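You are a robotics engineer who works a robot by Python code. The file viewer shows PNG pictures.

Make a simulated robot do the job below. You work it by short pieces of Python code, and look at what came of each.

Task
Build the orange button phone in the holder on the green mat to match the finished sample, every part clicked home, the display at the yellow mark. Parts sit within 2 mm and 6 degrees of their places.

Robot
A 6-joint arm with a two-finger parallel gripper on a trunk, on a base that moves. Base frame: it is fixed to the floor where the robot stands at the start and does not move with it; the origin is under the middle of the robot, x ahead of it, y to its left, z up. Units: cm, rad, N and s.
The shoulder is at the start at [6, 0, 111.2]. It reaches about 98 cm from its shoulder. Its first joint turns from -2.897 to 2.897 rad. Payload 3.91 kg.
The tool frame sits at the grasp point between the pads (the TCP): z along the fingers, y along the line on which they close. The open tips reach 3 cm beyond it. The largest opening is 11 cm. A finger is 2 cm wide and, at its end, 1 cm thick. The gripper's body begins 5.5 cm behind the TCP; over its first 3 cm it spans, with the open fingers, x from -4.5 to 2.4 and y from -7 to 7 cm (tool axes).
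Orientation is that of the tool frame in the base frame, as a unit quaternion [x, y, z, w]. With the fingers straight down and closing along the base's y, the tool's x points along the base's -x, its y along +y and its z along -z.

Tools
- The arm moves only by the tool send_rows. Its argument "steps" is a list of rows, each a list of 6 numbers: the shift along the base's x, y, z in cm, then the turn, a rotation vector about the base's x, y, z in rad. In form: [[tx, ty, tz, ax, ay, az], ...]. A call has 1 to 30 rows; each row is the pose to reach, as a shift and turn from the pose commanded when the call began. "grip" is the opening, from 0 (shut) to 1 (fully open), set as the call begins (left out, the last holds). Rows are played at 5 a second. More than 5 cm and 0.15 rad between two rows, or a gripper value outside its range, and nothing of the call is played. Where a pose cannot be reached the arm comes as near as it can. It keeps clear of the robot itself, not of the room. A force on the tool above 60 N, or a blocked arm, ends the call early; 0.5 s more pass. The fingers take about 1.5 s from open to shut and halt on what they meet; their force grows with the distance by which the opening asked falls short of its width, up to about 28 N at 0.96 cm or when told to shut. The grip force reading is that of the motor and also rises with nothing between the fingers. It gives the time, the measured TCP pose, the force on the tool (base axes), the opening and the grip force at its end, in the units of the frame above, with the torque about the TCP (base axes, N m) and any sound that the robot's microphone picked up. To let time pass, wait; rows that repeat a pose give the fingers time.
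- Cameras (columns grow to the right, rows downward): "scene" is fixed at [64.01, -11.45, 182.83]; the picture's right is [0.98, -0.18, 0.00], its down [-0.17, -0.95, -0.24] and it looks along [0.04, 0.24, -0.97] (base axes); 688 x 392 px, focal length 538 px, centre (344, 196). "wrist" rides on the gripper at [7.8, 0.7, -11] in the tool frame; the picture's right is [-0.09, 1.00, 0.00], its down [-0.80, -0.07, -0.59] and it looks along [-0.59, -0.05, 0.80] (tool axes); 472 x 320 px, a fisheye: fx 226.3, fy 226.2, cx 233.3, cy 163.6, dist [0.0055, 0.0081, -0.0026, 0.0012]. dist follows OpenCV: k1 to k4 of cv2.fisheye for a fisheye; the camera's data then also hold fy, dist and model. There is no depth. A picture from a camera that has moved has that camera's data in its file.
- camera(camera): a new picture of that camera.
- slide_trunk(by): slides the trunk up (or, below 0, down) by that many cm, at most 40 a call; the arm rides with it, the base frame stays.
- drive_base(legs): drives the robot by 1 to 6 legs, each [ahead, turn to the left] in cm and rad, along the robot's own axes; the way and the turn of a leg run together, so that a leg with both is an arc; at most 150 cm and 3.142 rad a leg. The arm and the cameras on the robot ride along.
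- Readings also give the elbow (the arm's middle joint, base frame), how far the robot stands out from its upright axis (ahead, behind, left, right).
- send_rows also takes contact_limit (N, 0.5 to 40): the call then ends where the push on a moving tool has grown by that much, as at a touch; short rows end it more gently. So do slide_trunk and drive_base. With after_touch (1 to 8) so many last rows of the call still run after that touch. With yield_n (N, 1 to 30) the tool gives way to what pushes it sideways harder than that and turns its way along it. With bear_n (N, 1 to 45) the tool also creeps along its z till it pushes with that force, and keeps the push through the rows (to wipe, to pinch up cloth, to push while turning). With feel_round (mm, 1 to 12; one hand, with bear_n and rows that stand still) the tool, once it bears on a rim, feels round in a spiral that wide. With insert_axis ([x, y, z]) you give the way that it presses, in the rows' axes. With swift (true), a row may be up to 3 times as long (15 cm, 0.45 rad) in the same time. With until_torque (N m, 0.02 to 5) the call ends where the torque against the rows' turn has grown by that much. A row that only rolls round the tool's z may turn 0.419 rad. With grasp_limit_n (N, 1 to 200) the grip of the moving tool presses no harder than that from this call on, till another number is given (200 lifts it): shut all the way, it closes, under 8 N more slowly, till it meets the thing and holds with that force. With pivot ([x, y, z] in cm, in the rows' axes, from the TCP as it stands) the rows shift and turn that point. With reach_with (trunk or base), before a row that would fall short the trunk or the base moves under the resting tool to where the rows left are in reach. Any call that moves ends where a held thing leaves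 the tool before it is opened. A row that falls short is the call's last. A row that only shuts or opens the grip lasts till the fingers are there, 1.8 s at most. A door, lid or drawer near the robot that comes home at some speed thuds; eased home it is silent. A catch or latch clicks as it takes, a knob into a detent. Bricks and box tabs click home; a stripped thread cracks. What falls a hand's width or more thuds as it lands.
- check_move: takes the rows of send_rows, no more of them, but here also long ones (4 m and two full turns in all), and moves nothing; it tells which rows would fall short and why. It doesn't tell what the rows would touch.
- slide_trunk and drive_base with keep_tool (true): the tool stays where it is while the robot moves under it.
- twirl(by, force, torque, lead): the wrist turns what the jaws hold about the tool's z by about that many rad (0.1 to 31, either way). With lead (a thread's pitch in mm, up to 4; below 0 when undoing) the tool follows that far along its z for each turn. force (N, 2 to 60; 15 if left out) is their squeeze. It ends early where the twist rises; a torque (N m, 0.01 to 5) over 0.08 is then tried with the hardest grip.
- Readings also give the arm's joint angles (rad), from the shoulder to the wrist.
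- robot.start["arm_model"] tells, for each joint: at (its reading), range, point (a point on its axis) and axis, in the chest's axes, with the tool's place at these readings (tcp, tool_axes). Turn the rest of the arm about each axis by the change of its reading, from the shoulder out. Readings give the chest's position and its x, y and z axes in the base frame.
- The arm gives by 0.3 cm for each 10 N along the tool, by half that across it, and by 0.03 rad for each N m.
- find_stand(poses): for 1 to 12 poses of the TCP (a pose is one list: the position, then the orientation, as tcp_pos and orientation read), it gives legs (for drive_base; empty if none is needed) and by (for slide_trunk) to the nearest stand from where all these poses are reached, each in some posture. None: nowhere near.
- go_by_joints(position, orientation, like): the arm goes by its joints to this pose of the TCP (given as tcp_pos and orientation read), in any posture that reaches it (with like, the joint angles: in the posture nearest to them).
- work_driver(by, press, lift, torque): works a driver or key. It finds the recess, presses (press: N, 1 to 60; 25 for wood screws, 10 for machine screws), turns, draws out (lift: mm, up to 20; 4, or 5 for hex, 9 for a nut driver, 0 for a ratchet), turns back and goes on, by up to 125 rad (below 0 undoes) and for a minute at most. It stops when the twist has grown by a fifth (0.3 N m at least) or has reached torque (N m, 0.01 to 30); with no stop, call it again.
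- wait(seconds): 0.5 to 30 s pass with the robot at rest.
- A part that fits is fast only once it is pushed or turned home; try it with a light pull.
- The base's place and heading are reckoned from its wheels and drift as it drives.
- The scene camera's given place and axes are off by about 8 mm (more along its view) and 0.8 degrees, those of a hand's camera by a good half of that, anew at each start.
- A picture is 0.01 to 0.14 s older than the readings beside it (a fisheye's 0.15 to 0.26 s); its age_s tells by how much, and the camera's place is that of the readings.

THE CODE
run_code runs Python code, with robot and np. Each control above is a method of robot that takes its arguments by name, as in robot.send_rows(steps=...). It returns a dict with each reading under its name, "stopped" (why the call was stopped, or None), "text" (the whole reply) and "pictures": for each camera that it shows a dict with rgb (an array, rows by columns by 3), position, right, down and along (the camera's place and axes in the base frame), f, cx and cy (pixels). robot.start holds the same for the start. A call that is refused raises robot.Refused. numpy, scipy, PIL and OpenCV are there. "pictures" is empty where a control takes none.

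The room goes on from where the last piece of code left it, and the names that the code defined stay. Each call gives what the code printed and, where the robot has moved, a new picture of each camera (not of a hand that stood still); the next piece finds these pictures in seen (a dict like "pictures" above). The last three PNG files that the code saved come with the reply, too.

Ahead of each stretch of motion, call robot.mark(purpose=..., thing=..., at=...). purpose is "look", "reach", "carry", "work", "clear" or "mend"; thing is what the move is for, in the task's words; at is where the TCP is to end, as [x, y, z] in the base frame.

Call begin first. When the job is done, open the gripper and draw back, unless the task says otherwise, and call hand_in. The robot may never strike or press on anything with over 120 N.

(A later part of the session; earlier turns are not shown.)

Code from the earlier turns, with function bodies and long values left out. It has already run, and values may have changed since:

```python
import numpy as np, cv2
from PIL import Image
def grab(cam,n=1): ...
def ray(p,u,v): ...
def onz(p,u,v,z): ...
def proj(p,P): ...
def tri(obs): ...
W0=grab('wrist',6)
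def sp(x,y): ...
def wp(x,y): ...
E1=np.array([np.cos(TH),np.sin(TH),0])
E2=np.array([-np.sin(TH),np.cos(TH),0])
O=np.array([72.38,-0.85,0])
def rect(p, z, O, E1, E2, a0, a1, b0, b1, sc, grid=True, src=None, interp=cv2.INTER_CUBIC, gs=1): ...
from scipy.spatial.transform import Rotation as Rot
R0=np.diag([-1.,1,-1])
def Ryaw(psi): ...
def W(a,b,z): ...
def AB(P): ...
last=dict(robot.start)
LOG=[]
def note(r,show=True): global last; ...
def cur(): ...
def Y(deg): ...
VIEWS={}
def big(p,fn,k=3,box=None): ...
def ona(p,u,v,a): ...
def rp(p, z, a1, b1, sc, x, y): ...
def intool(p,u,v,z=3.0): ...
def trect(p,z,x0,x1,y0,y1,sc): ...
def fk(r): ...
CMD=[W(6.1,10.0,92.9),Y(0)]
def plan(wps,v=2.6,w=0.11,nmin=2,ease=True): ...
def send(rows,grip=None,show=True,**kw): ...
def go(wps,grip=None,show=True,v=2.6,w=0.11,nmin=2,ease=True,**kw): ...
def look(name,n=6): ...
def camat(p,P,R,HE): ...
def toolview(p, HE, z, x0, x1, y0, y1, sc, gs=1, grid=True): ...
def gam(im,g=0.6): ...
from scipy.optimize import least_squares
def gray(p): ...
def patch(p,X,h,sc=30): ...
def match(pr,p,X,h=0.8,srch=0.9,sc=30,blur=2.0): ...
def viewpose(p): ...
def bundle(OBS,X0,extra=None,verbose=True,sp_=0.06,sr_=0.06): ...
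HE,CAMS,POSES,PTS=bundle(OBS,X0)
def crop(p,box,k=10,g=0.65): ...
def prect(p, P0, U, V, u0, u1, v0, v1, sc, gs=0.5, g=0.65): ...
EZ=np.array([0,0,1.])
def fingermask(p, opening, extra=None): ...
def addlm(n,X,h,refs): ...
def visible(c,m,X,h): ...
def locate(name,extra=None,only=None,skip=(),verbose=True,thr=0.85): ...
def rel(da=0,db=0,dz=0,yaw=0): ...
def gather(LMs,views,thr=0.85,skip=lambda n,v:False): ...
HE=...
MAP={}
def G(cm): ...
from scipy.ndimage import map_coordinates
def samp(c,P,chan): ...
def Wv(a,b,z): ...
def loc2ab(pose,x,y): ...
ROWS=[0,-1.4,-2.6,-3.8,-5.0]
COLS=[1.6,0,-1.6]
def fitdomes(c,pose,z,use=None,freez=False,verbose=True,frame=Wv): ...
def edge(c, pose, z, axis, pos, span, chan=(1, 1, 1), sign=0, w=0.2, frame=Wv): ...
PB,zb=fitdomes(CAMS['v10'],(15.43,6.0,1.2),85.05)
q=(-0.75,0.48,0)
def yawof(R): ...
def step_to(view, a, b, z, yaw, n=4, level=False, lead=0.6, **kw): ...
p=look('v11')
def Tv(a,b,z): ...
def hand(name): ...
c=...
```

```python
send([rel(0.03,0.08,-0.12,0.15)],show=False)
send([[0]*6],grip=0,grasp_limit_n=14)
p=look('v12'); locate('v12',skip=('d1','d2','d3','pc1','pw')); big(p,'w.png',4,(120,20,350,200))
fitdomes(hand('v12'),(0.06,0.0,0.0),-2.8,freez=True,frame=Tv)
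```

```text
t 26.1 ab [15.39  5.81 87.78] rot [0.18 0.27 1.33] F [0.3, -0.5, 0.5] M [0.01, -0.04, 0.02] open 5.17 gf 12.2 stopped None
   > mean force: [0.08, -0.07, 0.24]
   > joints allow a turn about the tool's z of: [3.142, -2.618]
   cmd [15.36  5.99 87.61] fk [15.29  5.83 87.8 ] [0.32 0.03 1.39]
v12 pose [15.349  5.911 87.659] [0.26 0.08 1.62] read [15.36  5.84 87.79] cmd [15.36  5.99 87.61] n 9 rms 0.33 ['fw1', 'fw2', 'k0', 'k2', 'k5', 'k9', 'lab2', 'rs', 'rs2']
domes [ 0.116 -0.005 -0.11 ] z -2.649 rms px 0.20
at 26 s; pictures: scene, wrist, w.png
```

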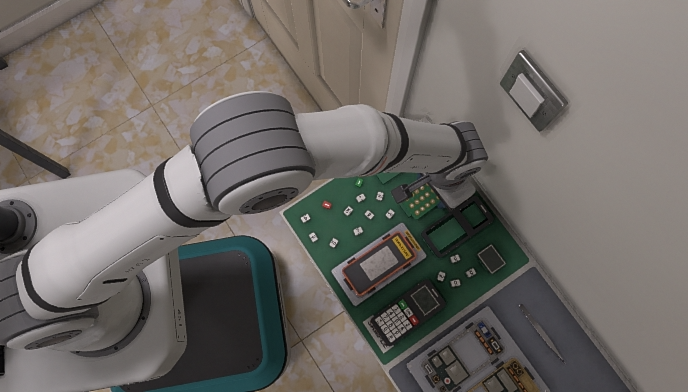

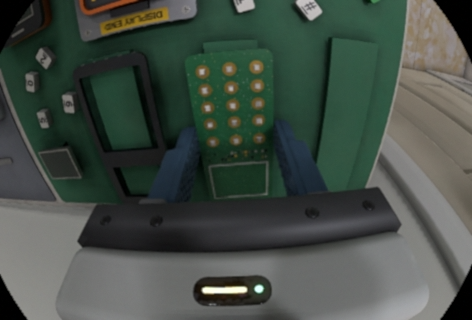

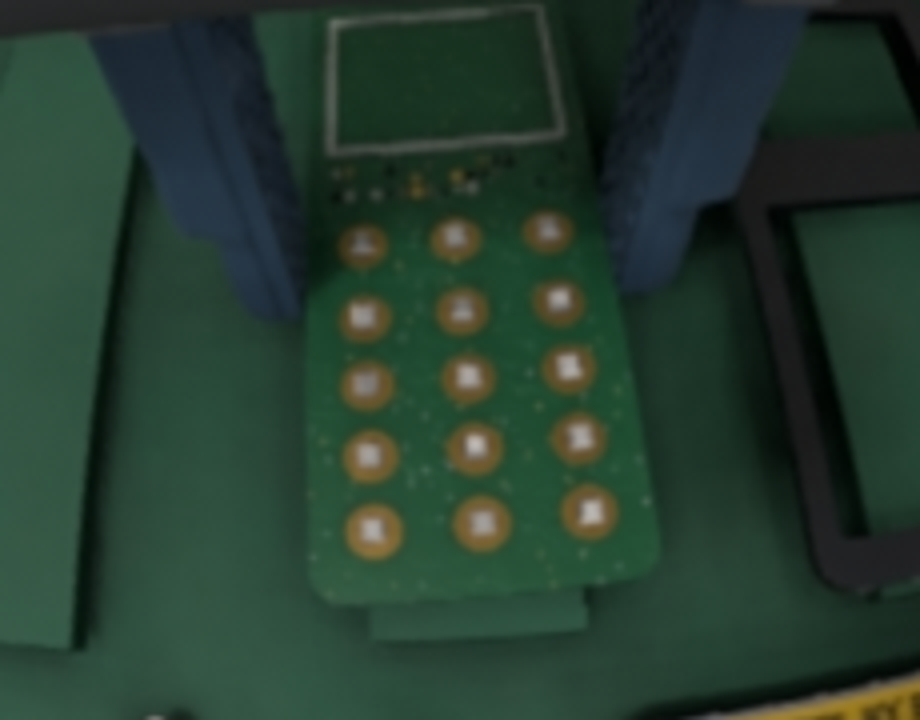

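```python
for k in('d1','d2','d3','pc1','pw'): MAP.pop(k)
robot.mark(purpose='carry',thing='circuit board',at=W(-0.85,0.49,89.1).tolist())
go([(W(15.0,5.9,89.6),Y(1.2)),(W(7,3.2,91),Y(0.6)),(W(-0.5,0.6,90.4),Y(0)),(W(-0.9,0.49,89.5),Y(0))],v=2.0)
PCBB=[[x,y,z] for x in(-6.3,6.1) for y in(-2.7,2.7) for z in(2.6,2.9)]
p=look('v13'); locate('v13',extra=PCBB); big(p,'w.png',4,(120,0,350,200))
ih,zh=fitdomes(hand('v13'),(0.1,0.0,0.0),-2.65,freez=True,frame=Tv)
fitdomes(CAMS['v13'],(-0.75,0.49,0),AB(POSES['v13'][0])[2]+zh)
c=CAMS['v13']; q=(-0.75,0.48,0); z=86.12
print('near out',edge(c,q,z,0,-6.4,(-2,2),(1,0,0),1),'sides',[[edge(c,q,z,1,y,sp_,(1,0,-1),s) for y,s in((2.9,-1),(-2.9,1))] for sp_ in((-5.5,-3),(3,4.5))])
Image.fromarray(gam(rect(c,86.12,O,E1,E2,-9,5,-4,5,80))).save('z.png')
```

```text
t 28.8 ab [-0.92  0.49 89.69] rot [0.   0.   0.03] F [-0.1, -0.4, -0.6] M [-0.02, -0.02, -0.02] open 5.17 gf 12.5 stopped None
   > joints allow a turn about the tool's z of: [3.316, -2.443]
   cmd [-0.9   0.49 89.5 ] fk [-1.03  0.52 89.65] [ 0.05  0.08 -0.03]
v13 pose [-0.774  0.628 89.829] [0.02 0.05 0.03] read [-0.99  0.54 89.68] cmd [-0.9   0.49 89.5 ] n 17 rms 0.11 ['SAM2', 'SAM3', 'hc1', 'k*', 'k3', 'k4', 'k6', 'kG', 'kOK', 'kR', 's1', 's3', 's7', 's9', 'sOK', 'sd2', 'sd4']
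domes [ 0.114 -0.005 -0.121] z -2.644 rms px 0.19
domes [-0.662  0.624 -0.099] z 87.184 rms px 0.20
near out -6.394 sides [[0.0, -2.924], [2.706, -2.976]]
at 29 s; pictures: scene, wrist, w.png, z.png
```

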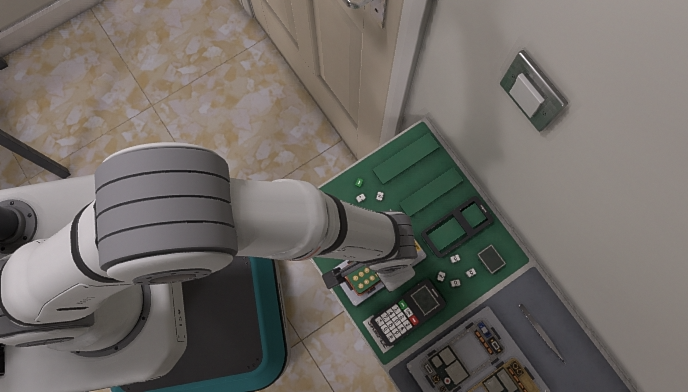

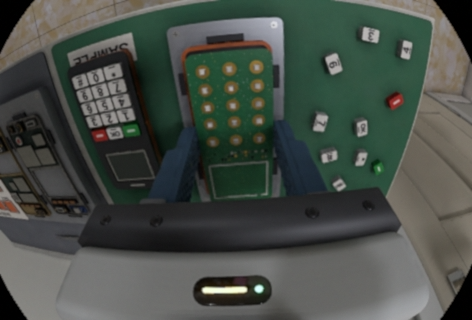

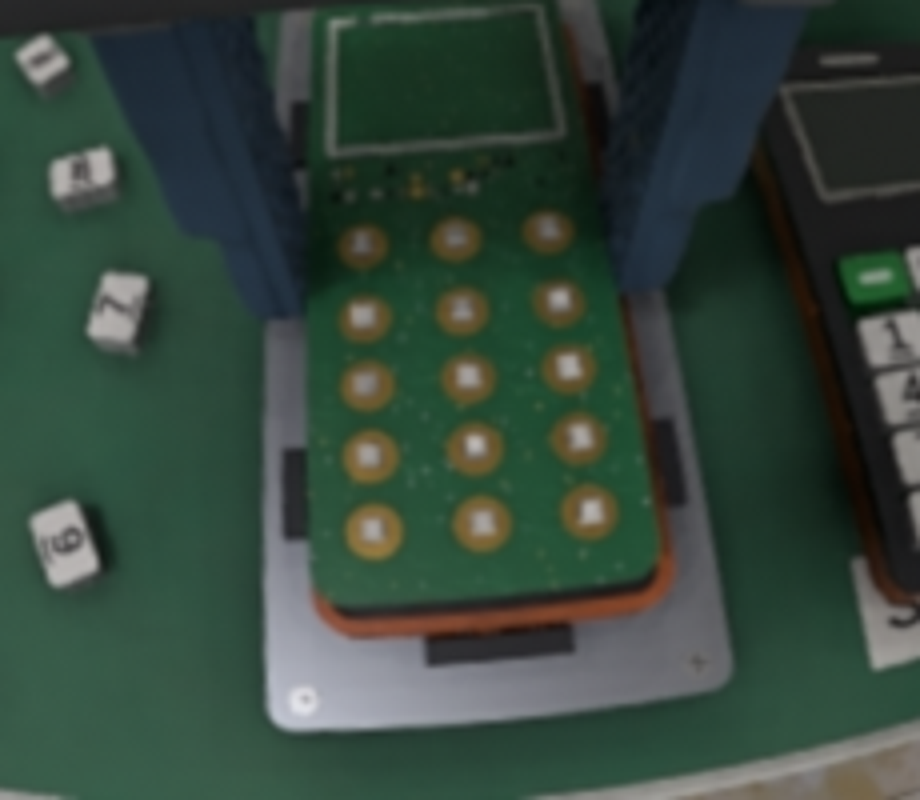

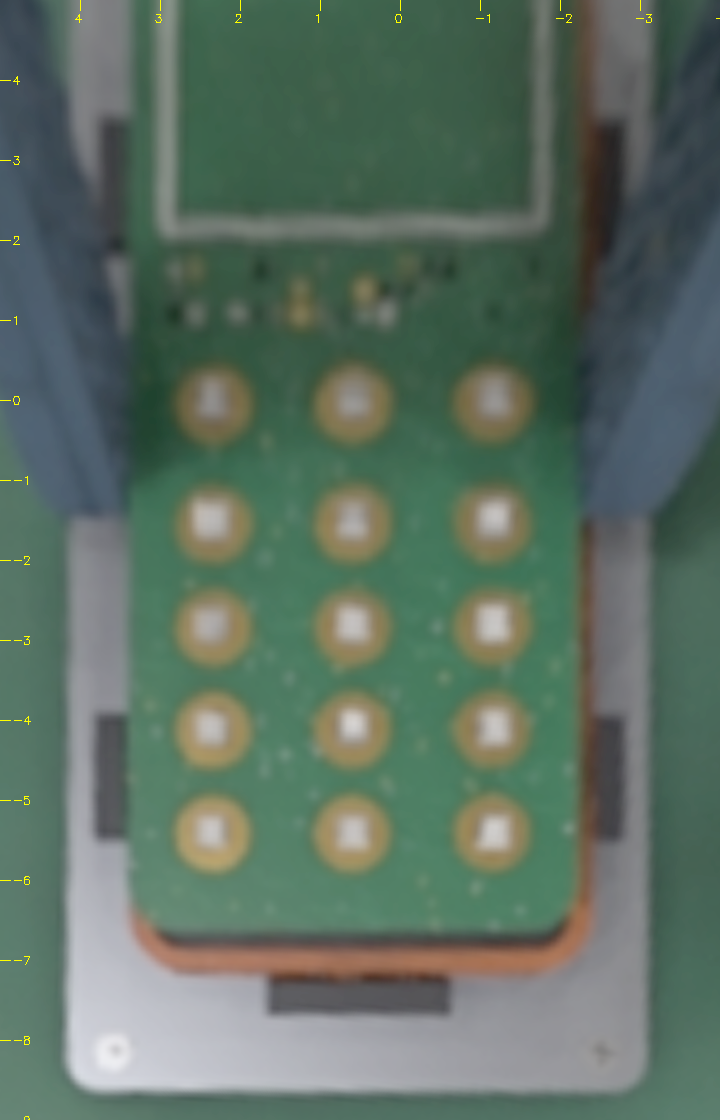

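```python
r=robot.camera(camera='wrist'); print({k:v for k,v in r.items() if k!='pictures'}, r['pictures']['wrist']['age_s'], AB(r['pictures']['wrist']['position']), AB(VIEWS['v13']['position']))
p=look('v14'); locate('v14',extra=PCBB)
print(np.abs(VIEWS['v14']['rgbf']-VIEWS['v13']['rgbf']).mean())
```

```text
{'stopped': None, 'text': 'taken', 'taken': ''} 0.232 [ -8.79216657   1.16133844 100.64      ] [ -8.79216657   1.16133844 100.64      ]
v14 pose [-0.774  0.628 89.829] [0.02 0.05 0.03] read [-0.99  0.54 89.68] cmd [-0.9   0.49 89.5 ] n 17 rms 0.11 ['SAM2', 'SAM3', 'hc1', 'k*', 'k3', 'k4', 'k6', 'kG', 'kOK', 'kR', 's1', 's3', 's7', 's9', 'sOK', 'sd2', 'sd4']
1.2257766
at 29 s; pictures: none, as the robot has not moved
```

```python
r=note(robot.wait(seconds=0.5)); print(np.round(AB(fk(r)[0]),2))
p=look('v14'); locate('v14',extra=PCBB)
```

```text
t 29.3 ab [-0.89  0.5  89.69] rot [0.   0.   0.03] F [0.4, 0.6, -0.3] M [-0.02, 0.02, 0.01] open 5.17 gf 12.6 stopped None
   > mean force: [-0.36, -0.24, -0.49]
[-1.03  0.5  89.64]
v14 pose [-0.944  0.613 89.618] [-0.03  0.05  0.05] read [-0.98  0.53 89.68] cmd [-0.9   0.49 89.5 ] n 17 rms 0.09 ['SAM2', 'SAM3', 'hc1', 'k*', 'k3', 'k4', 'k6', 'kG', 'kOK', 'kR', 's1', 's3', 's7', 's9', 'sOK', 'sd2', 'sd4']
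at 29 s; pictures: scene, wrist
```

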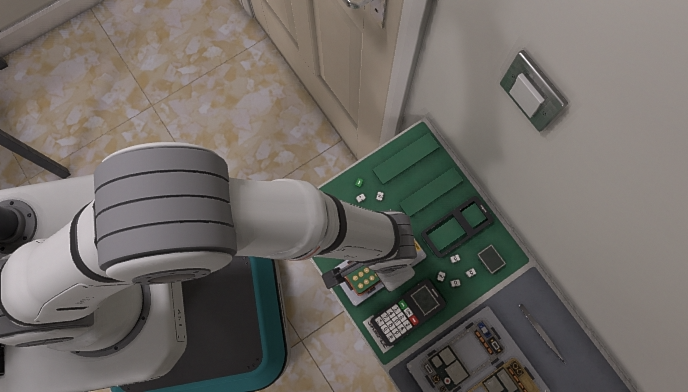

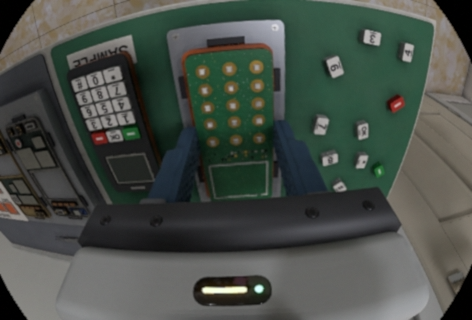

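```python
def settle_look(name,**kw):
    note(robot.wait(seconds=0.5),False); LOG[-1]['cmd']=(CMD[0].copy(),CMD[1].copy()); p=look(name); locate(name,**kw); return p
send([rel(0.09*min(1,z/0.25),-0.12*min(1,z/0.25),-z) for z in (0.15,0.3,0.4,0.48,0.56,0.64,0.72,0.8)],contact_limit=2.5)
p=settle_look('v15',extra=PCBB); big(p,'w.png',4,(120,0,350,200))
ih,zh=fitdomes(hand('v15'),(0.1,0.0,0.0),-2.65,freez=True,frame=Tv)
fitdomes(CAMS['v15'],(-0.75,0.49,0),AB(POSES['v15'][0])[2]+zh)
c=CAMS['v15']; q=(-0.75,0.48,0); z=86.12
print('near out',edge(c,q,z,0,-6.4,(-2,2),(1,0,0),1),'sides',[[edge(c,q,z,1,y,sp_,(1,0,-1),s) for y,s in((2.9,-1),(-2.9,1))] for sp_ in((-5.5,-3),(3,4.5))])
Image.fromarray(gam(rect(c,86.12,O,E1,E2,-9,5,-4,5,80))).save('z.png')
```

```text
t 30.7 ab [-0.82  0.35 89.16] rot [0.   0.   0.03] F [-0.3, -0.1, 1.8] M [-0.02, 0.01, -0.02] open 5.17 gf 11.9 stopped stopped in row 5: the force on the tool changed by as much as was asked; the commanded pose now lies on the row's line, as far along as the tool got
   > joints allow a turn about the tool's z of: [3.316, -2.443]
   > stopped in row 5: the force on the tool changed by as much as was asked; the commanded pose now lies on the row's line, as far along as the tool got
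   cmd [-0.84  0.31 89.25] fk [-0.84  0.31 89.25] [-0.    0.03  0.08]
v15 pose [-0.77   0.394 89.183] [0.01 0.01 0.05] read [-0.79  0.33 89.23] cmd [-0.84  0.31 89.25] n 17 rms 0.11 ['SAM2', 'SAM3', 'hc1', 'k*', 'k3', 'k4', 'k6', 'kG', 'kOK', 'kR', 's1', 's3', 's7', 's9', 'sOK', 'sd2', 'sd4']
domes [ 0.115 -0.005 -0.118] z -2.646 rms px 0.20
domes [-0.656  0.39  -0.067] z 86.537 rms px 0.20
near out -6.39 sides [[2.92, -2.961], [2.92, -3.022]]
at 31 s; pictures: scene, wrist, w.png, z.png
```

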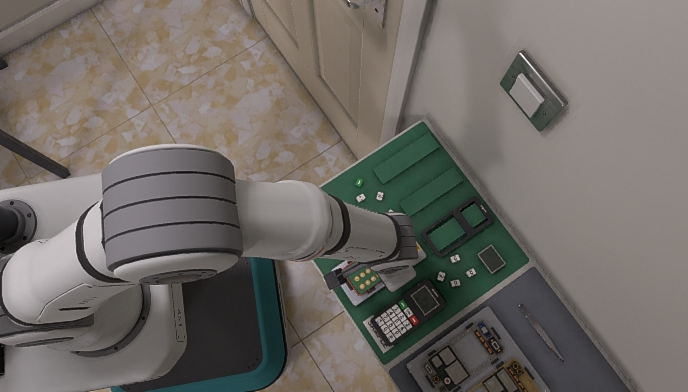

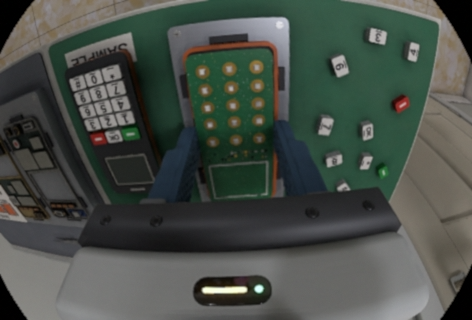

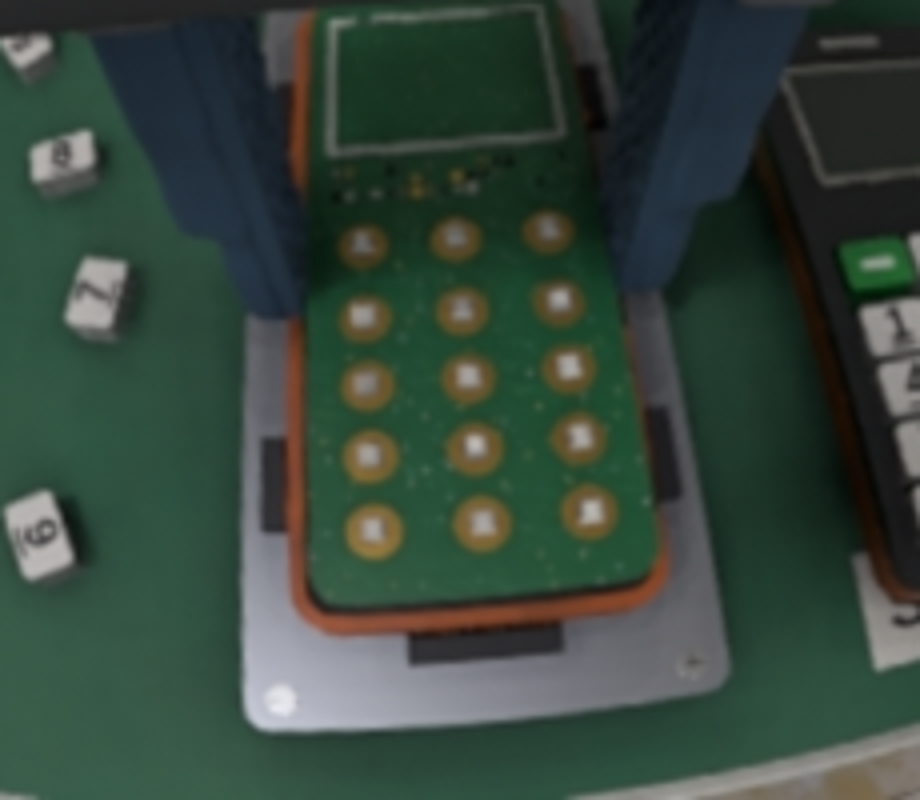

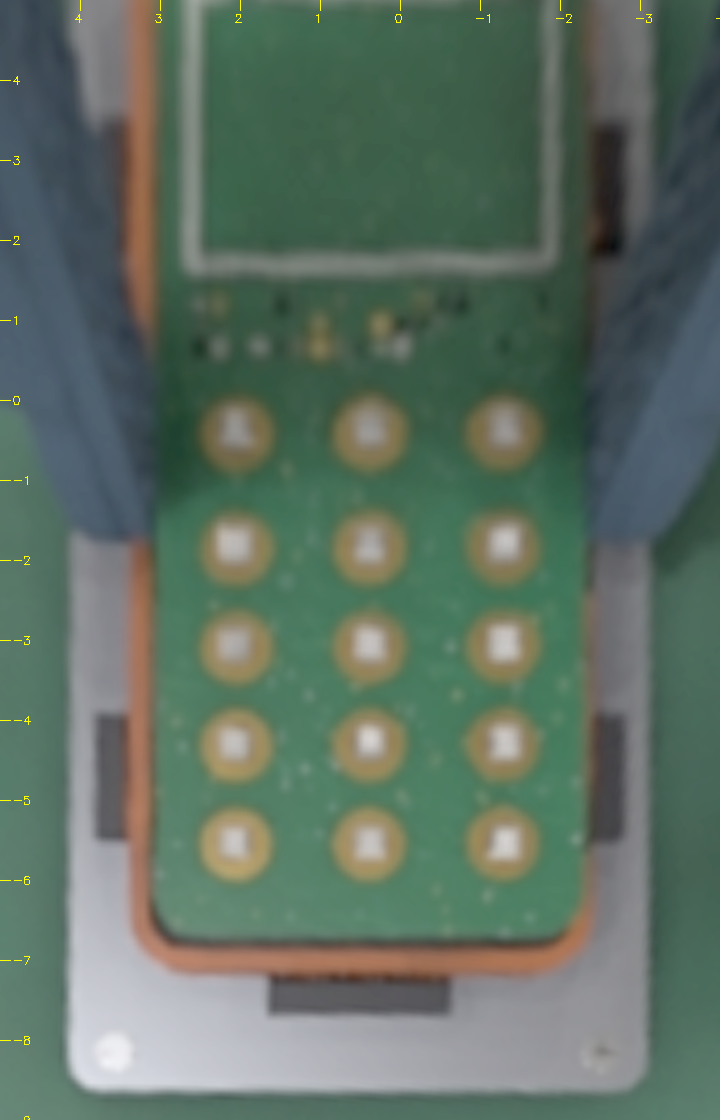

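```python
CMD[0]=W(-0.81,0.37,89.1)
send([rel(-0.06,0.08,0.07)])
p=settle_look('v16',extra=PCBB)
fitdomes(CAMS['v16'],(-0.75,0.49,0),AB(POSES['v16'][0])[2]+zh)
print(last['wrist_force'],last['text'][-200:])
Image.fromarray(gam(rect(CAMS['v16'],86.12,O,E1,E2,-9,5,-4,5,80))).save('z.png')
```

```text
t 31.8 ab [-0.82  0.31 89.28] rot [0.   0.   0.03] F [-0.9, 0.9, -0.2] M [-0.03, 0.01, 0.03] open 5.17 gf 12.8 stopped None
   > joints allow a turn about the tool's z of: [3.316, -2.443]
   cmd [-0.87  0.45 89.17] fk [-0.92  0.35 89.33] [-0.    0.03  0.08]
v16 pose [-0.837  0.446 89.255] [0.01 0.03 0.07] read [-0.86  0.37 89.3 ] cmd [-0.87  0.45 89.17] n 17 rms 0.11 ['SAM2', 'SAM3', 'hc1', 'k*', 'k3', 'k4', 'k6', 'kG', 'kOK', 'kR', 's1', 's3', 's7', 's9', 'sOK', 'sd2', 'sd4']
domes [-0.723  0.443 -0.051] z 86.609 rms px 0.20
[-0.4, 0.2, 0.1]  7.3]
robot x, y, heading: [19.52, -0.18, -0.002]
stands out: [56.5, 26.0, 26.4, 26.3]
chest position: [19.74, -0.16, 111.2]
chest axes: [[1.0, -0.002, -0.0002], [0.002, 1.0, 0.0], [0.0002, 0.0, 1.0]]
at 32 s; pictures: scene, wrist, z.png
```

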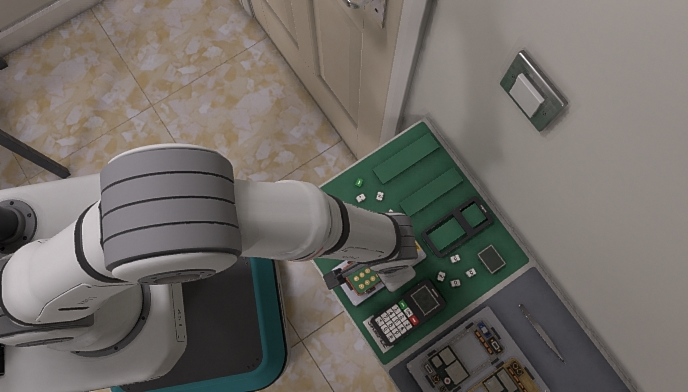

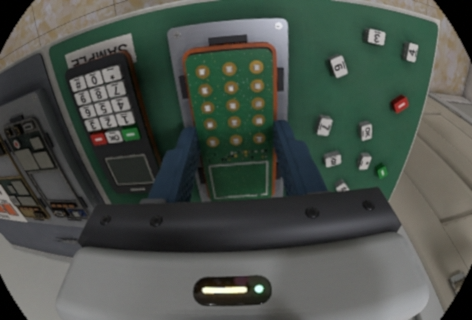

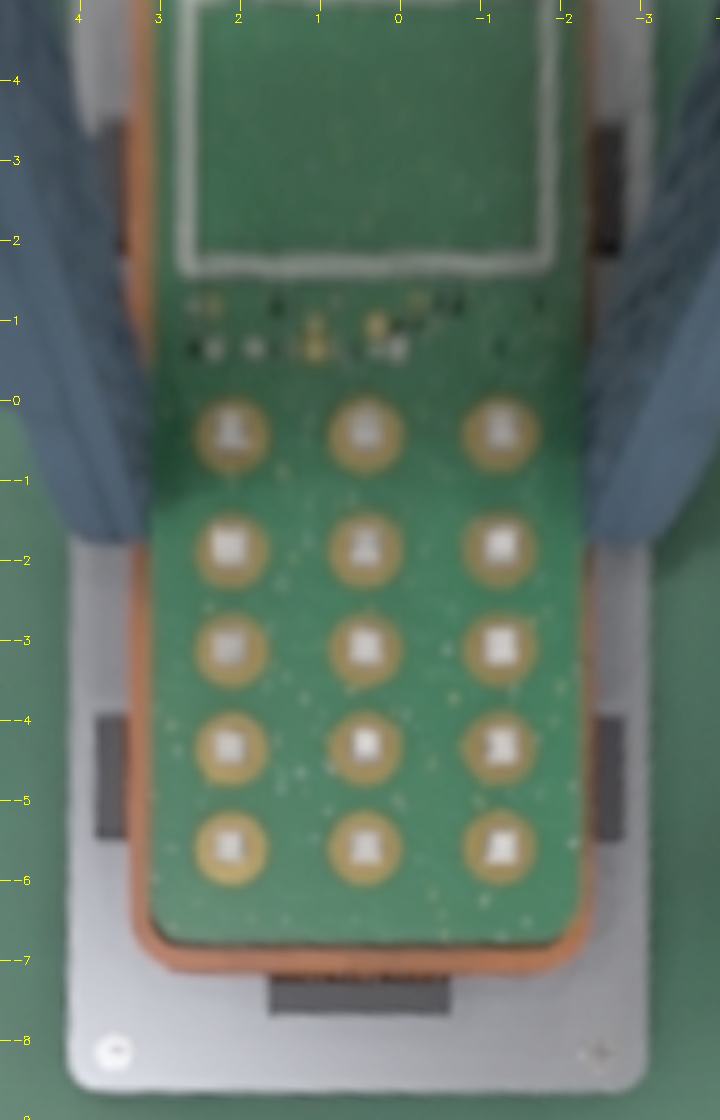

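```python
send([rel(0,0.025,-0.04)],show=False)
send([[0]*6],grip=G(5.7))
p=settle_look('v17',extra=PCBB); big(p,'w.png',4,(120,0,350,200))
fitdomes(CAMS['v17'],(-0.75,0.49,0),86.0,freez=True)
Image.fromarray(gam(rect(CAMS['v17'],86.05,O,E1,E2,-9,5,-4,5,80))).save('z.png')
```

```text
t 33.6 ab [-0.75  0.38 89.22] rot [0.   0.   0.03] F [0.4, 0.0, 0.8] M [0.03, 0.03, 0.01] open 5.68 gf 0.1 stopped None
   > mean force: [0.06, 0.06, -0.16]
   > joints allow a turn about the tool's z of: [3.316, -2.443]
   cmd [-0.87  0.47 89.13] fk [-0.95  0.37 89.24] [-0.   -0.02 -0.04]
v17 pose [-0.893  0.501 89.205] [-0.01 -0.01  0.05] read [-0.89  0.39 89.27] cmd [-0.87  0.47 89.13] n 17 rms 0.09 ['SAM2', 'SAM3', 'hc1', 'k*', 'k3', 'k4', 'k6', 'kG', 'kOK', 'kR', 's1', 's3', 's7', 's9', 'sOK', 'sd2', 'sd4']
domes [-0.779  0.492 -0.076] z 86.179 rms px 0.17
at 34 s; pictures: scene, wrist, w.png, z.png
```

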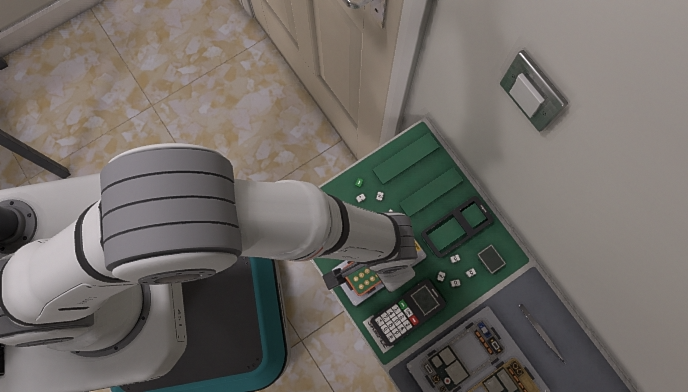

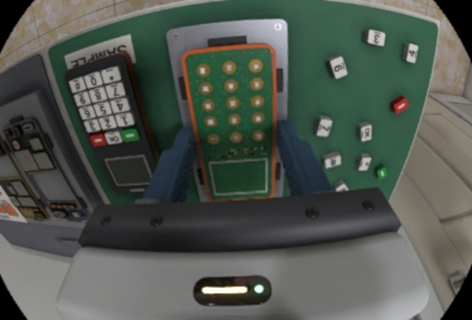

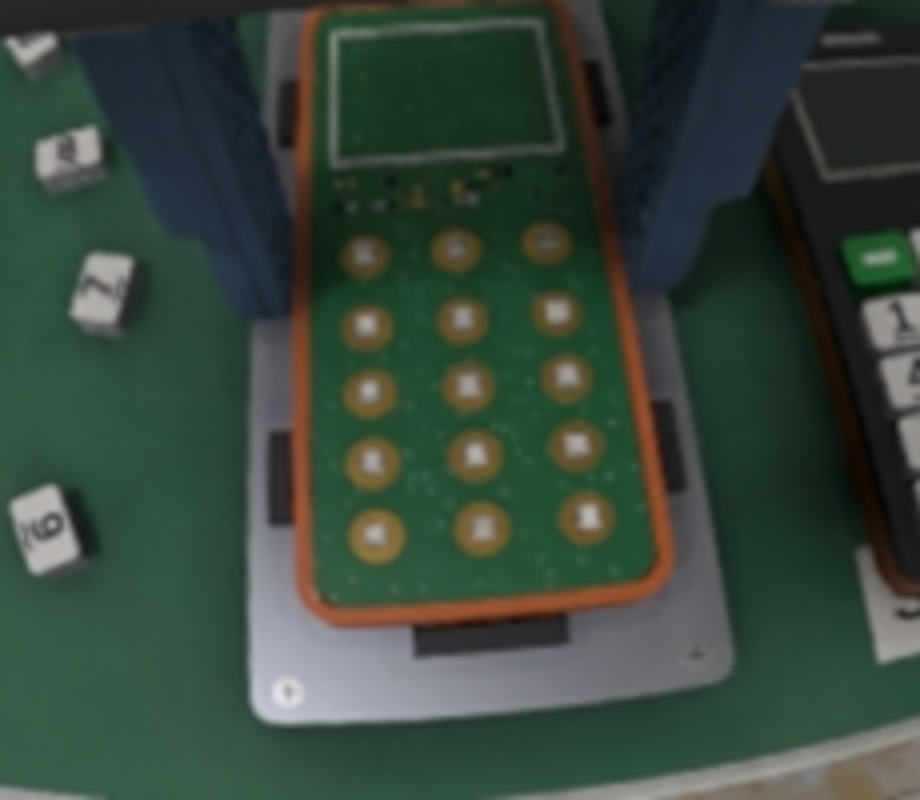

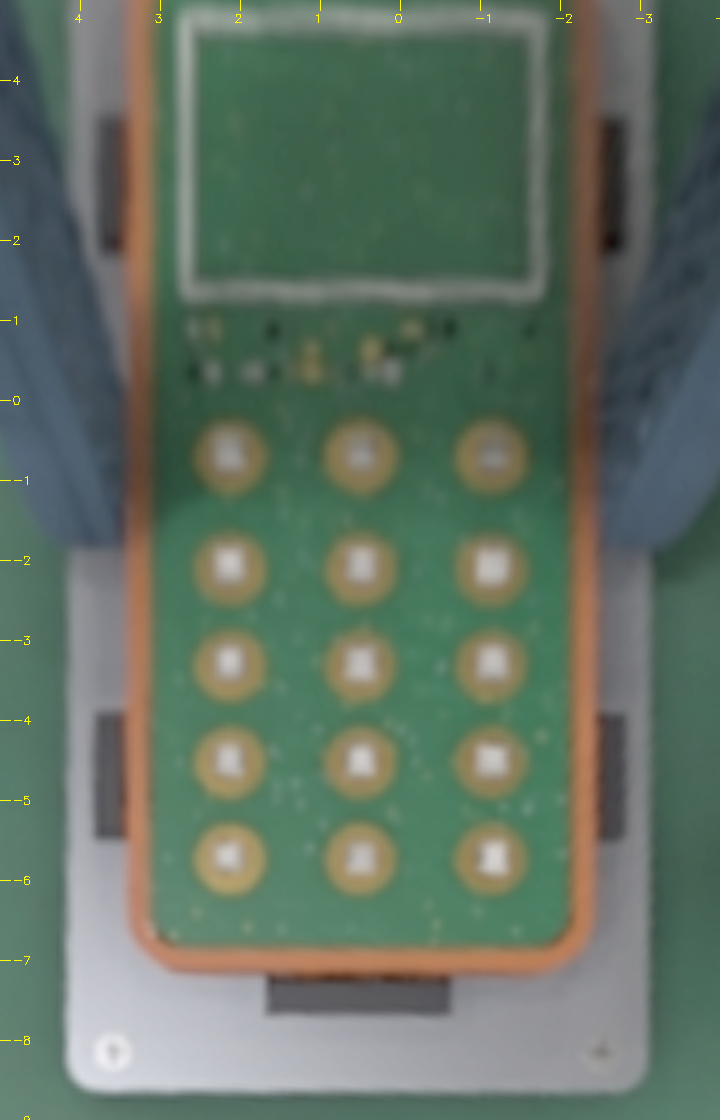

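```python
robot.mark(purpose='work',thing='circuit board',at=W(-0.75,0.48,89.0).tolist())
send([rel(0.05,0,0.35),rel(0.1,0,0.6)],show=False)
send([[0]*6],grip=G(0.6),show=False)
send([rel(0,0,-z) for z in (0.25,0.45,0.6,0.72,0.84,0.96,1.08,1.2,1.3)],contact_limit=14)
p=settle_look('v18',extra=PCBB); big(p,'w.png',4,(120,0,350,200))
fitdomes(CAMS['v18'],(-0.75,0.49,0),86.0,freez=True,use=[(i,j) for i in range(1,5) for j in range(3) if i>1 or j!=1])
```

```text
t 39.2 ab [-0.78  0.37 89.06] rot [0.   0.   0.03] F [-2.0, -0.3, 11.3] M [0.0, 0.04, 0.0] open 0.71 gf 0.1 stopped None
   > joints allow a turn about the tool's z of: [3.316, -2.443]
   > heard: snap
   cmd [-0.77  0.47 88.43] fk [-0.83  0.55 89.07] [ 0.05  0.03 -0.02]
v18 pose [-0.778  0.517 89.066] [-0.03 -0.07  0.03] read [-0.73  0.49 89.13] cmd [-0.77  0.47 88.43] n 22 rms 0.15 ['SAM2', 'SAM3', 'hc1', 'k*', 'k3', 'k4', 'k6', 'k7', 'k8', 'kG', 'kOK', 'kR', 's1', 's3', 's7', 's9', 'sOK', 'sd1', 'sd2', 'sd3', 'sd4', 'spk']
domes [-0.76   0.477 -0.08 ] z 86.088 rms px 0.18
at 40 s; pictures: scene, wrist, w.png
```

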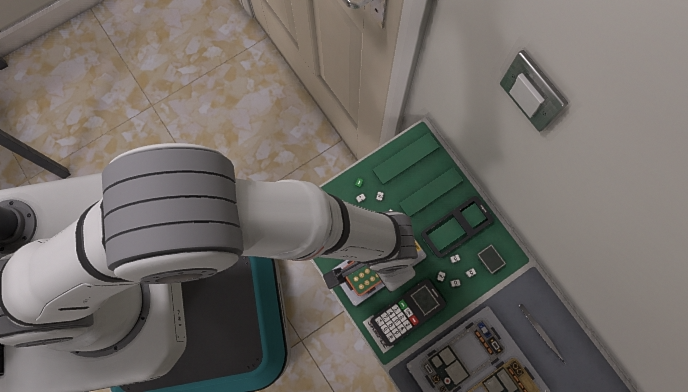

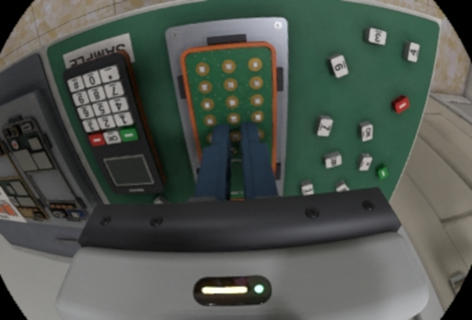

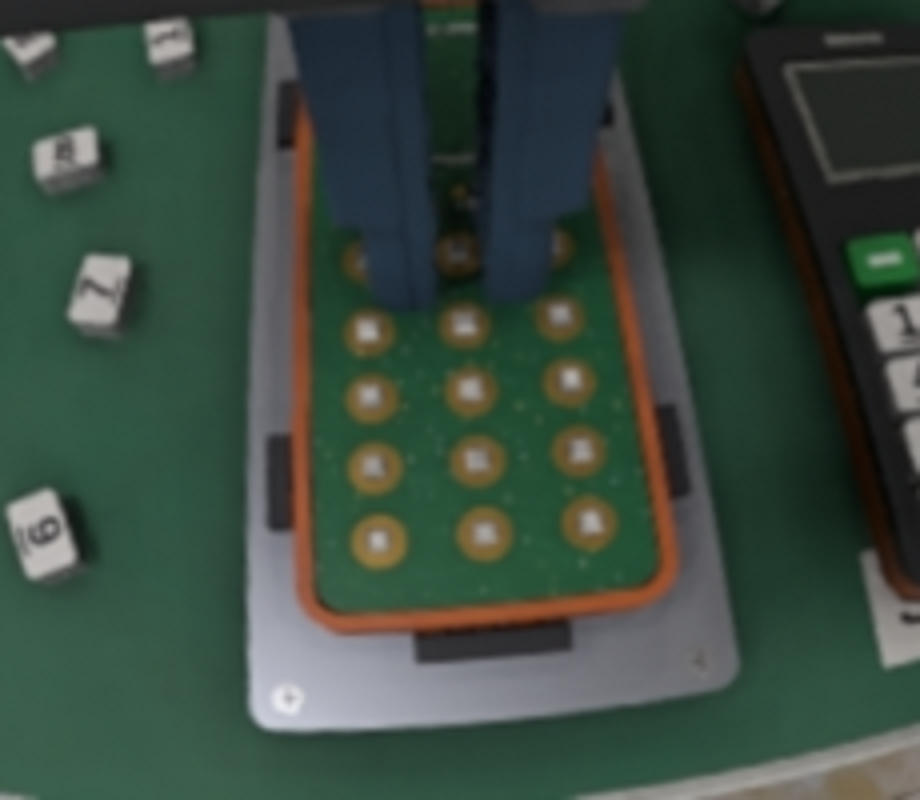

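```python
PH=np.array([-0.76,0.477,-0.08]); ZP=86.07
robot.mark(purpose='clear',thing='circuit board',at=W(-0.77,0.47,89.8).tolist())
send([rel(0,0,0.7),rel(0,0,1.3)],show=False)
robot.mark(purpose='reach',thing='display',at=W(16.45,-10.3,88.0).tolist())
go([(W(1.5,-0.8,90.6),Y(0)),(W(9,-5.5,91),Y(0)),(W(16.0,-10.0,90.2),Y(0)),(W(16.45,-10.3,89.4),Y(0))],v=2.0,grip=G(5.4))
p=settle_look('v19'); big(p,'w.png')
Image.fromarray(gam(rect(CAMS['v19'],85.25,O,E1,E2,6,20,-15,1,70))).save('z.png')
```

```text
t 43.2 ab [ 16.25 -10.37  89.79] rot [-0.02  0.11  0.03] F [1.0, 0.2, 0.3] M [-0.04, 0.02, -0.01] open 5.37 gf 0.0 stopped None
   > joints allow a turn about the tool's z of: [3.491, -2.443]
   cmd [ 16.45 -10.3   89.4 ] fk [ 16.29 -10.46  89.66] [0.   0.15 0.02]
v19 pose [ 16.32  -10.288  89.744] [-0.05 -0.02  0.27] read [ 16.3  -10.41  89.79] cmd [ 16.45 -10.3   89.4 ] n 5 rms 0.38 ['fw2', 'k0', 'k5', 'k9', 'rs']
at 44 s; pictures: scene, wrist, w.png, z.png
```

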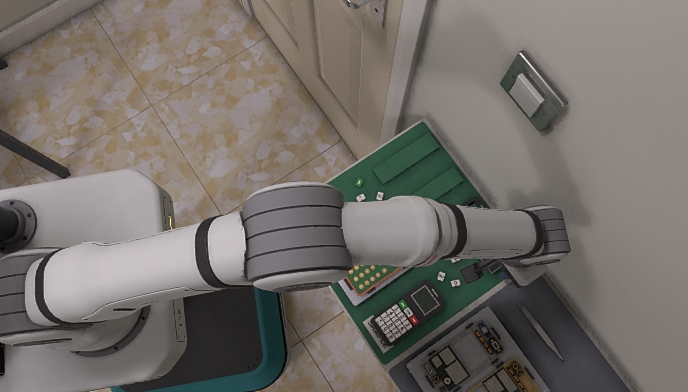

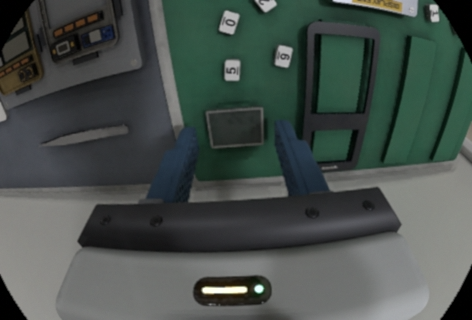

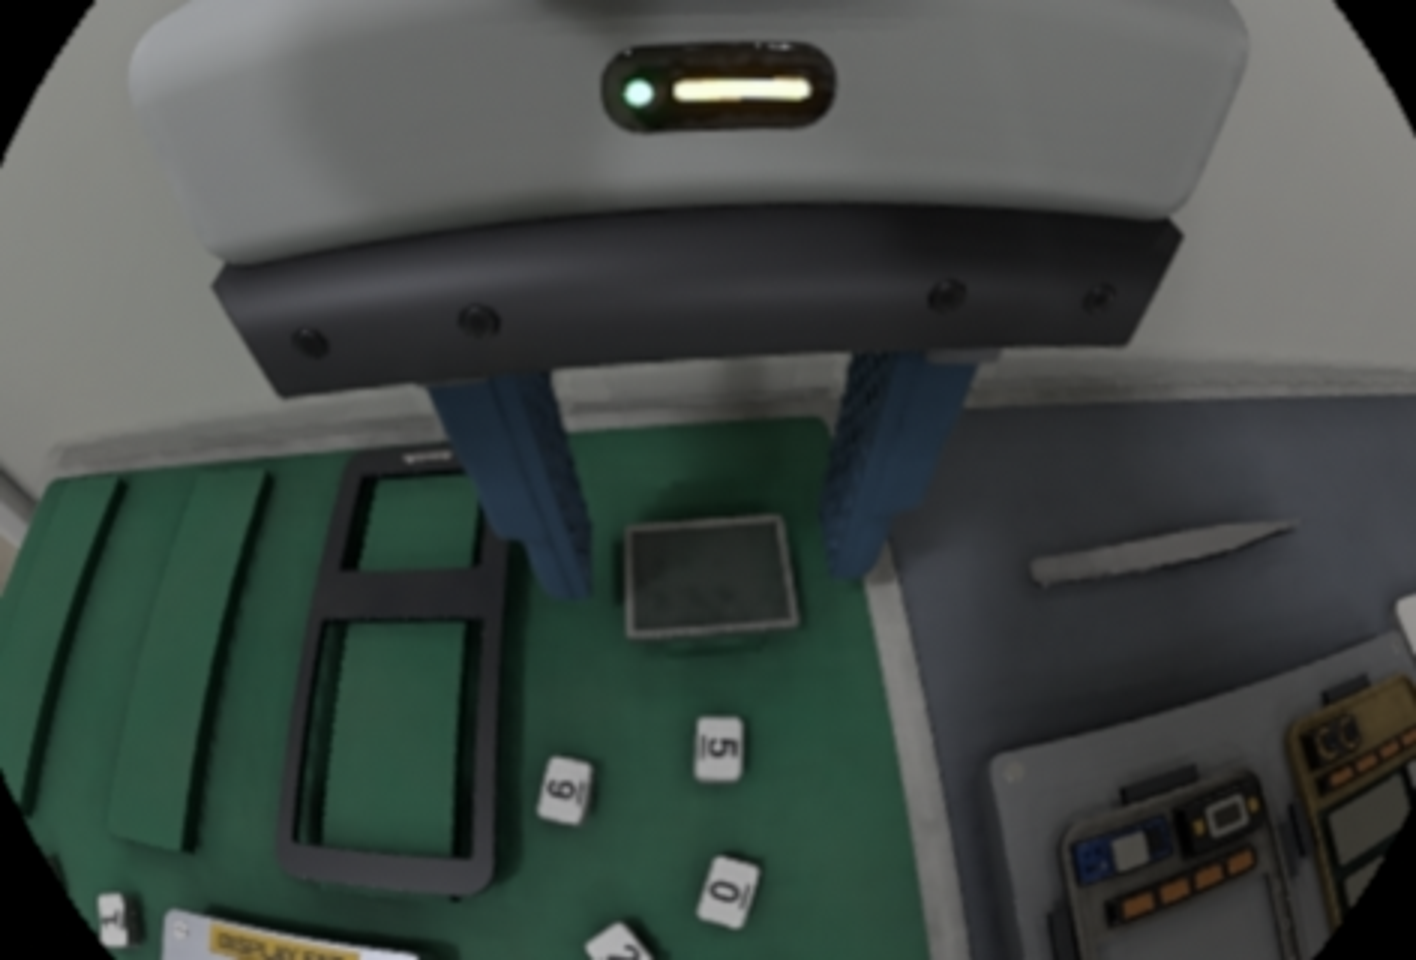

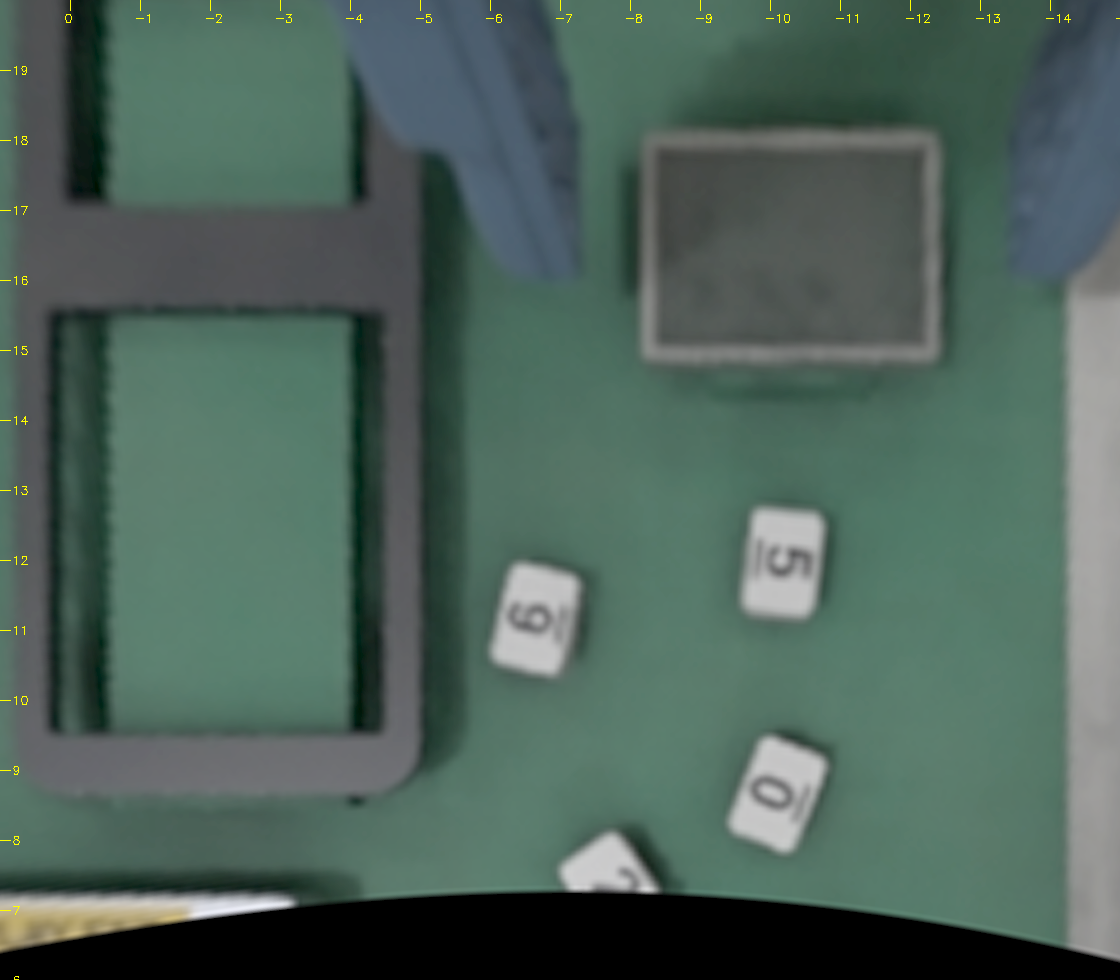

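```python
def ridge(c,pose,z,axis,pos,span,chan=(1,1,1),w=0.25,frame=Wv):
    t=np.linspace(pos-w,pos+w,41); s_=np.linspace(*span,25); T,S_=np.meshgrid(t,s_)
    a,b=loc2ab(pose,T,S_) if axis==0 else loc2ab(pose,S_,T)
    I=samp(c,frame(a,b,z),chan).mean(0); g=np.maximum(I-(I.max()-0.45*(I.max()-max(I[0],I[-1]))),0)
    return float((g*t).sum()/(g.sum()+1e-9))
def fitdisp(c,pose,z,frame=Wv,hx=1.53,hy=2.03,sides=True,verbose=True):
    pose=np.array(pose,float); ch=(1,0,0)
    for it in range(3):
        f=[ridge(c,pose,z,0,hx,sp_,ch,frame=frame) for sp_ in((0.3,1.6),(-1.6,-0.3))]; n=[ridge(c,pose,z,0,-hx,sp_,ch,frame=frame) for sp_ in((0.3,1.6),(-1.6,-0.3))]
        l=[ridge(c,pose,z,1,hy,sp_,ch,frame=frame) for sp_ in((0.2,1.2),(-1.2,-0.2))]; r=[ridge(c,pose,z,1,-hy,sp_,ch,frame=frame) for sp_ in((0.2,1.2),(-1.2,-0.2))]
        dx=np.mean(f+n); dy=np.mean(l+r); dyaw=np.degrees(0.65*-((f[0]-f[1])+(n[0]-n[1]))/2/1.9+0.35*((l[0]-l[1])+(r[0]-r[1]))/2/1.4)
        pose[:2]=loc2ab(pose,dx,dy); pose[2]+=dyaw
    if verbose: print('display',np.round(pose,3),'size',np.round([np.mean(f)-np.mean(n),np.mean(l)-np.mean(r)],3))
    return pose
for z in(85.15,85.3):
    for v in('v10','v11','v19','S'): print(z,v,end=' '); fitdisp(CAMS[v],(16.48,-10.3,0),z)
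print('sample'); 
for v in('v1','v2','v18','S'): fitdisp(CAMS[v],(2.35,-9.4,0.6),85.2)
KEY0={'#':(6.69,10.69,125,'v2'),'1':(6.26,6.85,103,'v2'),'8':(3.03,8.86,13,'v2'),'*':(3.58,12.39,88,'v2'),'OK':(0.24,11.65,103,'v2'),'7':(-0.37,7.54,82,'v2'),'G':(5.0,15.02,-57,'v2'),
 'R':(-2.19,14.87,30,'v18'),'6':(-5.24,8.11,-70,'v18'),'3':(-7.72,11.11,0,'v18'),'4':(-6.86,14.95,-90,'v18'),'2':(7.2,-7.67,122,'v10'),'0':(8.74,-10.06,70,'v19'),'9':(11.25,-6.54,79,'v19'),'5':(12.05,-10.19,-93,'v19')}
def keypic(c,pose,z,sc=100,hx=0.9,hy=1.1,g=0.7):
    y=np.radians(pose[2]); U=np.cos(y)*E1+np.sin(y)*E2; V=-np.sin(y)*E1+np.cos(y)*E2
    return gam(rect(c,z,W(pose[0],pose[1],0),U,V,-hx,hx,-hy,hy,sc,grid=False),g)
ims=[]
for k,(a,b,y,v) in KEY0.items():
    im=keypic(CAMS[v],(a,b,y),84.83).copy(); cv2.putText(im,k,(3,18),0,0.6,(255,255,0),2); ims.append(im)
Image.fromarray(np.vstack([np.hstack(ims[i:i+5]) for i in(0,5,10)])).save('z.png')
```

```text
85.15 v10 display [ 16.524 -10.435  -0.148] size [3.067 4.06 ]
85.15 v11 display [ 16.521 -10.433   0.164] size [3.054 4.069]
85.15 v19 display [ 16.524 -10.297   0.169] size [3.064 4.063]
85.15 S display [ 16.49  -10.303  -0.03 ] size [3.035 4.048]
85.3 v10 display [ 16.437 -10.267  -0.152] size [3.037 4.02 ]
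85.3 v11 display [ 16.423 -10.251   0.158] size [3.021 4.024]
85.3 v19 display [ 16.447 -10.292   0.172] size [3.034 4.023]
85.3 S display [ 16.447 -10.297  -0.029] size [3.03  4.041]
sample
display [ 2.29  -9.406  0.954] size [3.03  4.061]
display [ 2.284 -9.394  0.708] size [3.035 3.998]
display [ 2.277 -9.414  0.617] size [3.033 4.043]
display [ 2.286 -9.414  0.629] size [3.059 4.059]
at 44 s; pictures: z.png
```

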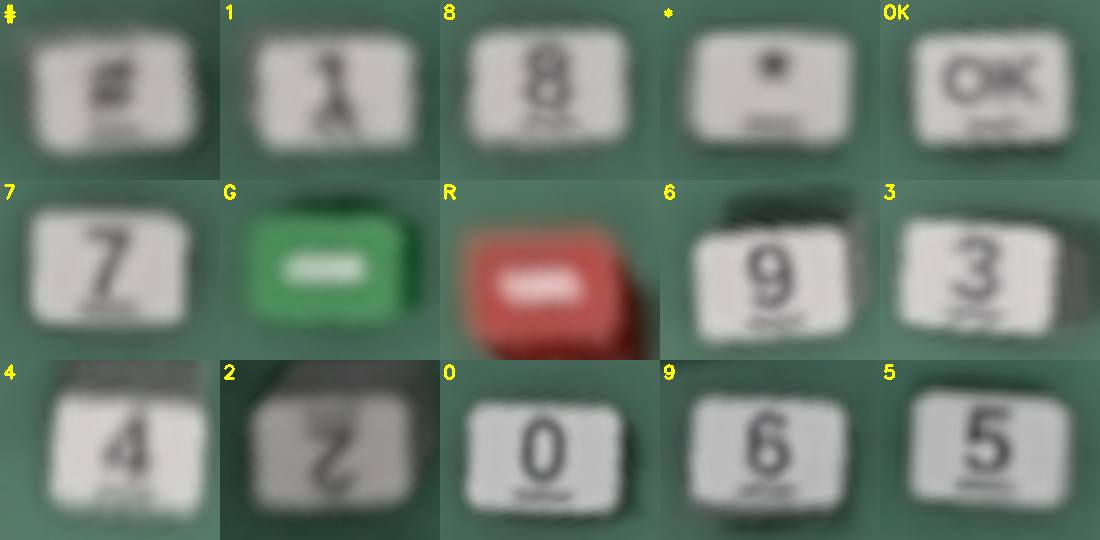

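```python
KEY0['6'],KEY0['9']=KEY0['9'],KEY0['6']; KEY0['2']=(7.2,-7.67,-58,'v10')
MAP['k6'],MAP['k9']=MAP['k9'],MAP['k6']
for k in('k5','k6','k0'): MAP[k][2].append('v19')
CMD[0]=POSES['v19'][0].copy(); CMD[1]=Y(0)
step_to('v19',16.455,-10.295,88.06,0.2,n=4)
p=settle_look('v20'); big(p,'w.png',4,(120,20,350,200))
fitdisp(hand('v20'),(0,0,0),85.28-AB(POSES['v20'][0])[2],frame=Tv)
```

```text
t 45.0 ab [ 16.6  -10.32  88.03] rot [-0.02  0.11  0.03] F [-0.1, -0.7, 0.4] M [0.03, 0.01, 0.03] open 5.37 gf 0.1 stopped None
   > joints allow a turn about the tool's z of: [3.491, -2.443]
   cmd [ 16.45 -10.29  88.06] fk [ 16.58 -10.53  87.85] [ 0.    0.09 -0.04]
v20 pose [ 16.632 -10.354  87.896] [-0.06  0.03  0.32] read [ 16.62 -10.44  87.94] cmd [ 16.45 -10.29  88.06] n 5 rms 0.38 ['fw2', 'k0', 'k5', 'k6', 'rs']
display [-0.183  0.068 -0.158] size [3.039 4.023]
at 46 s; pictures: scene, wrist, w.png
```

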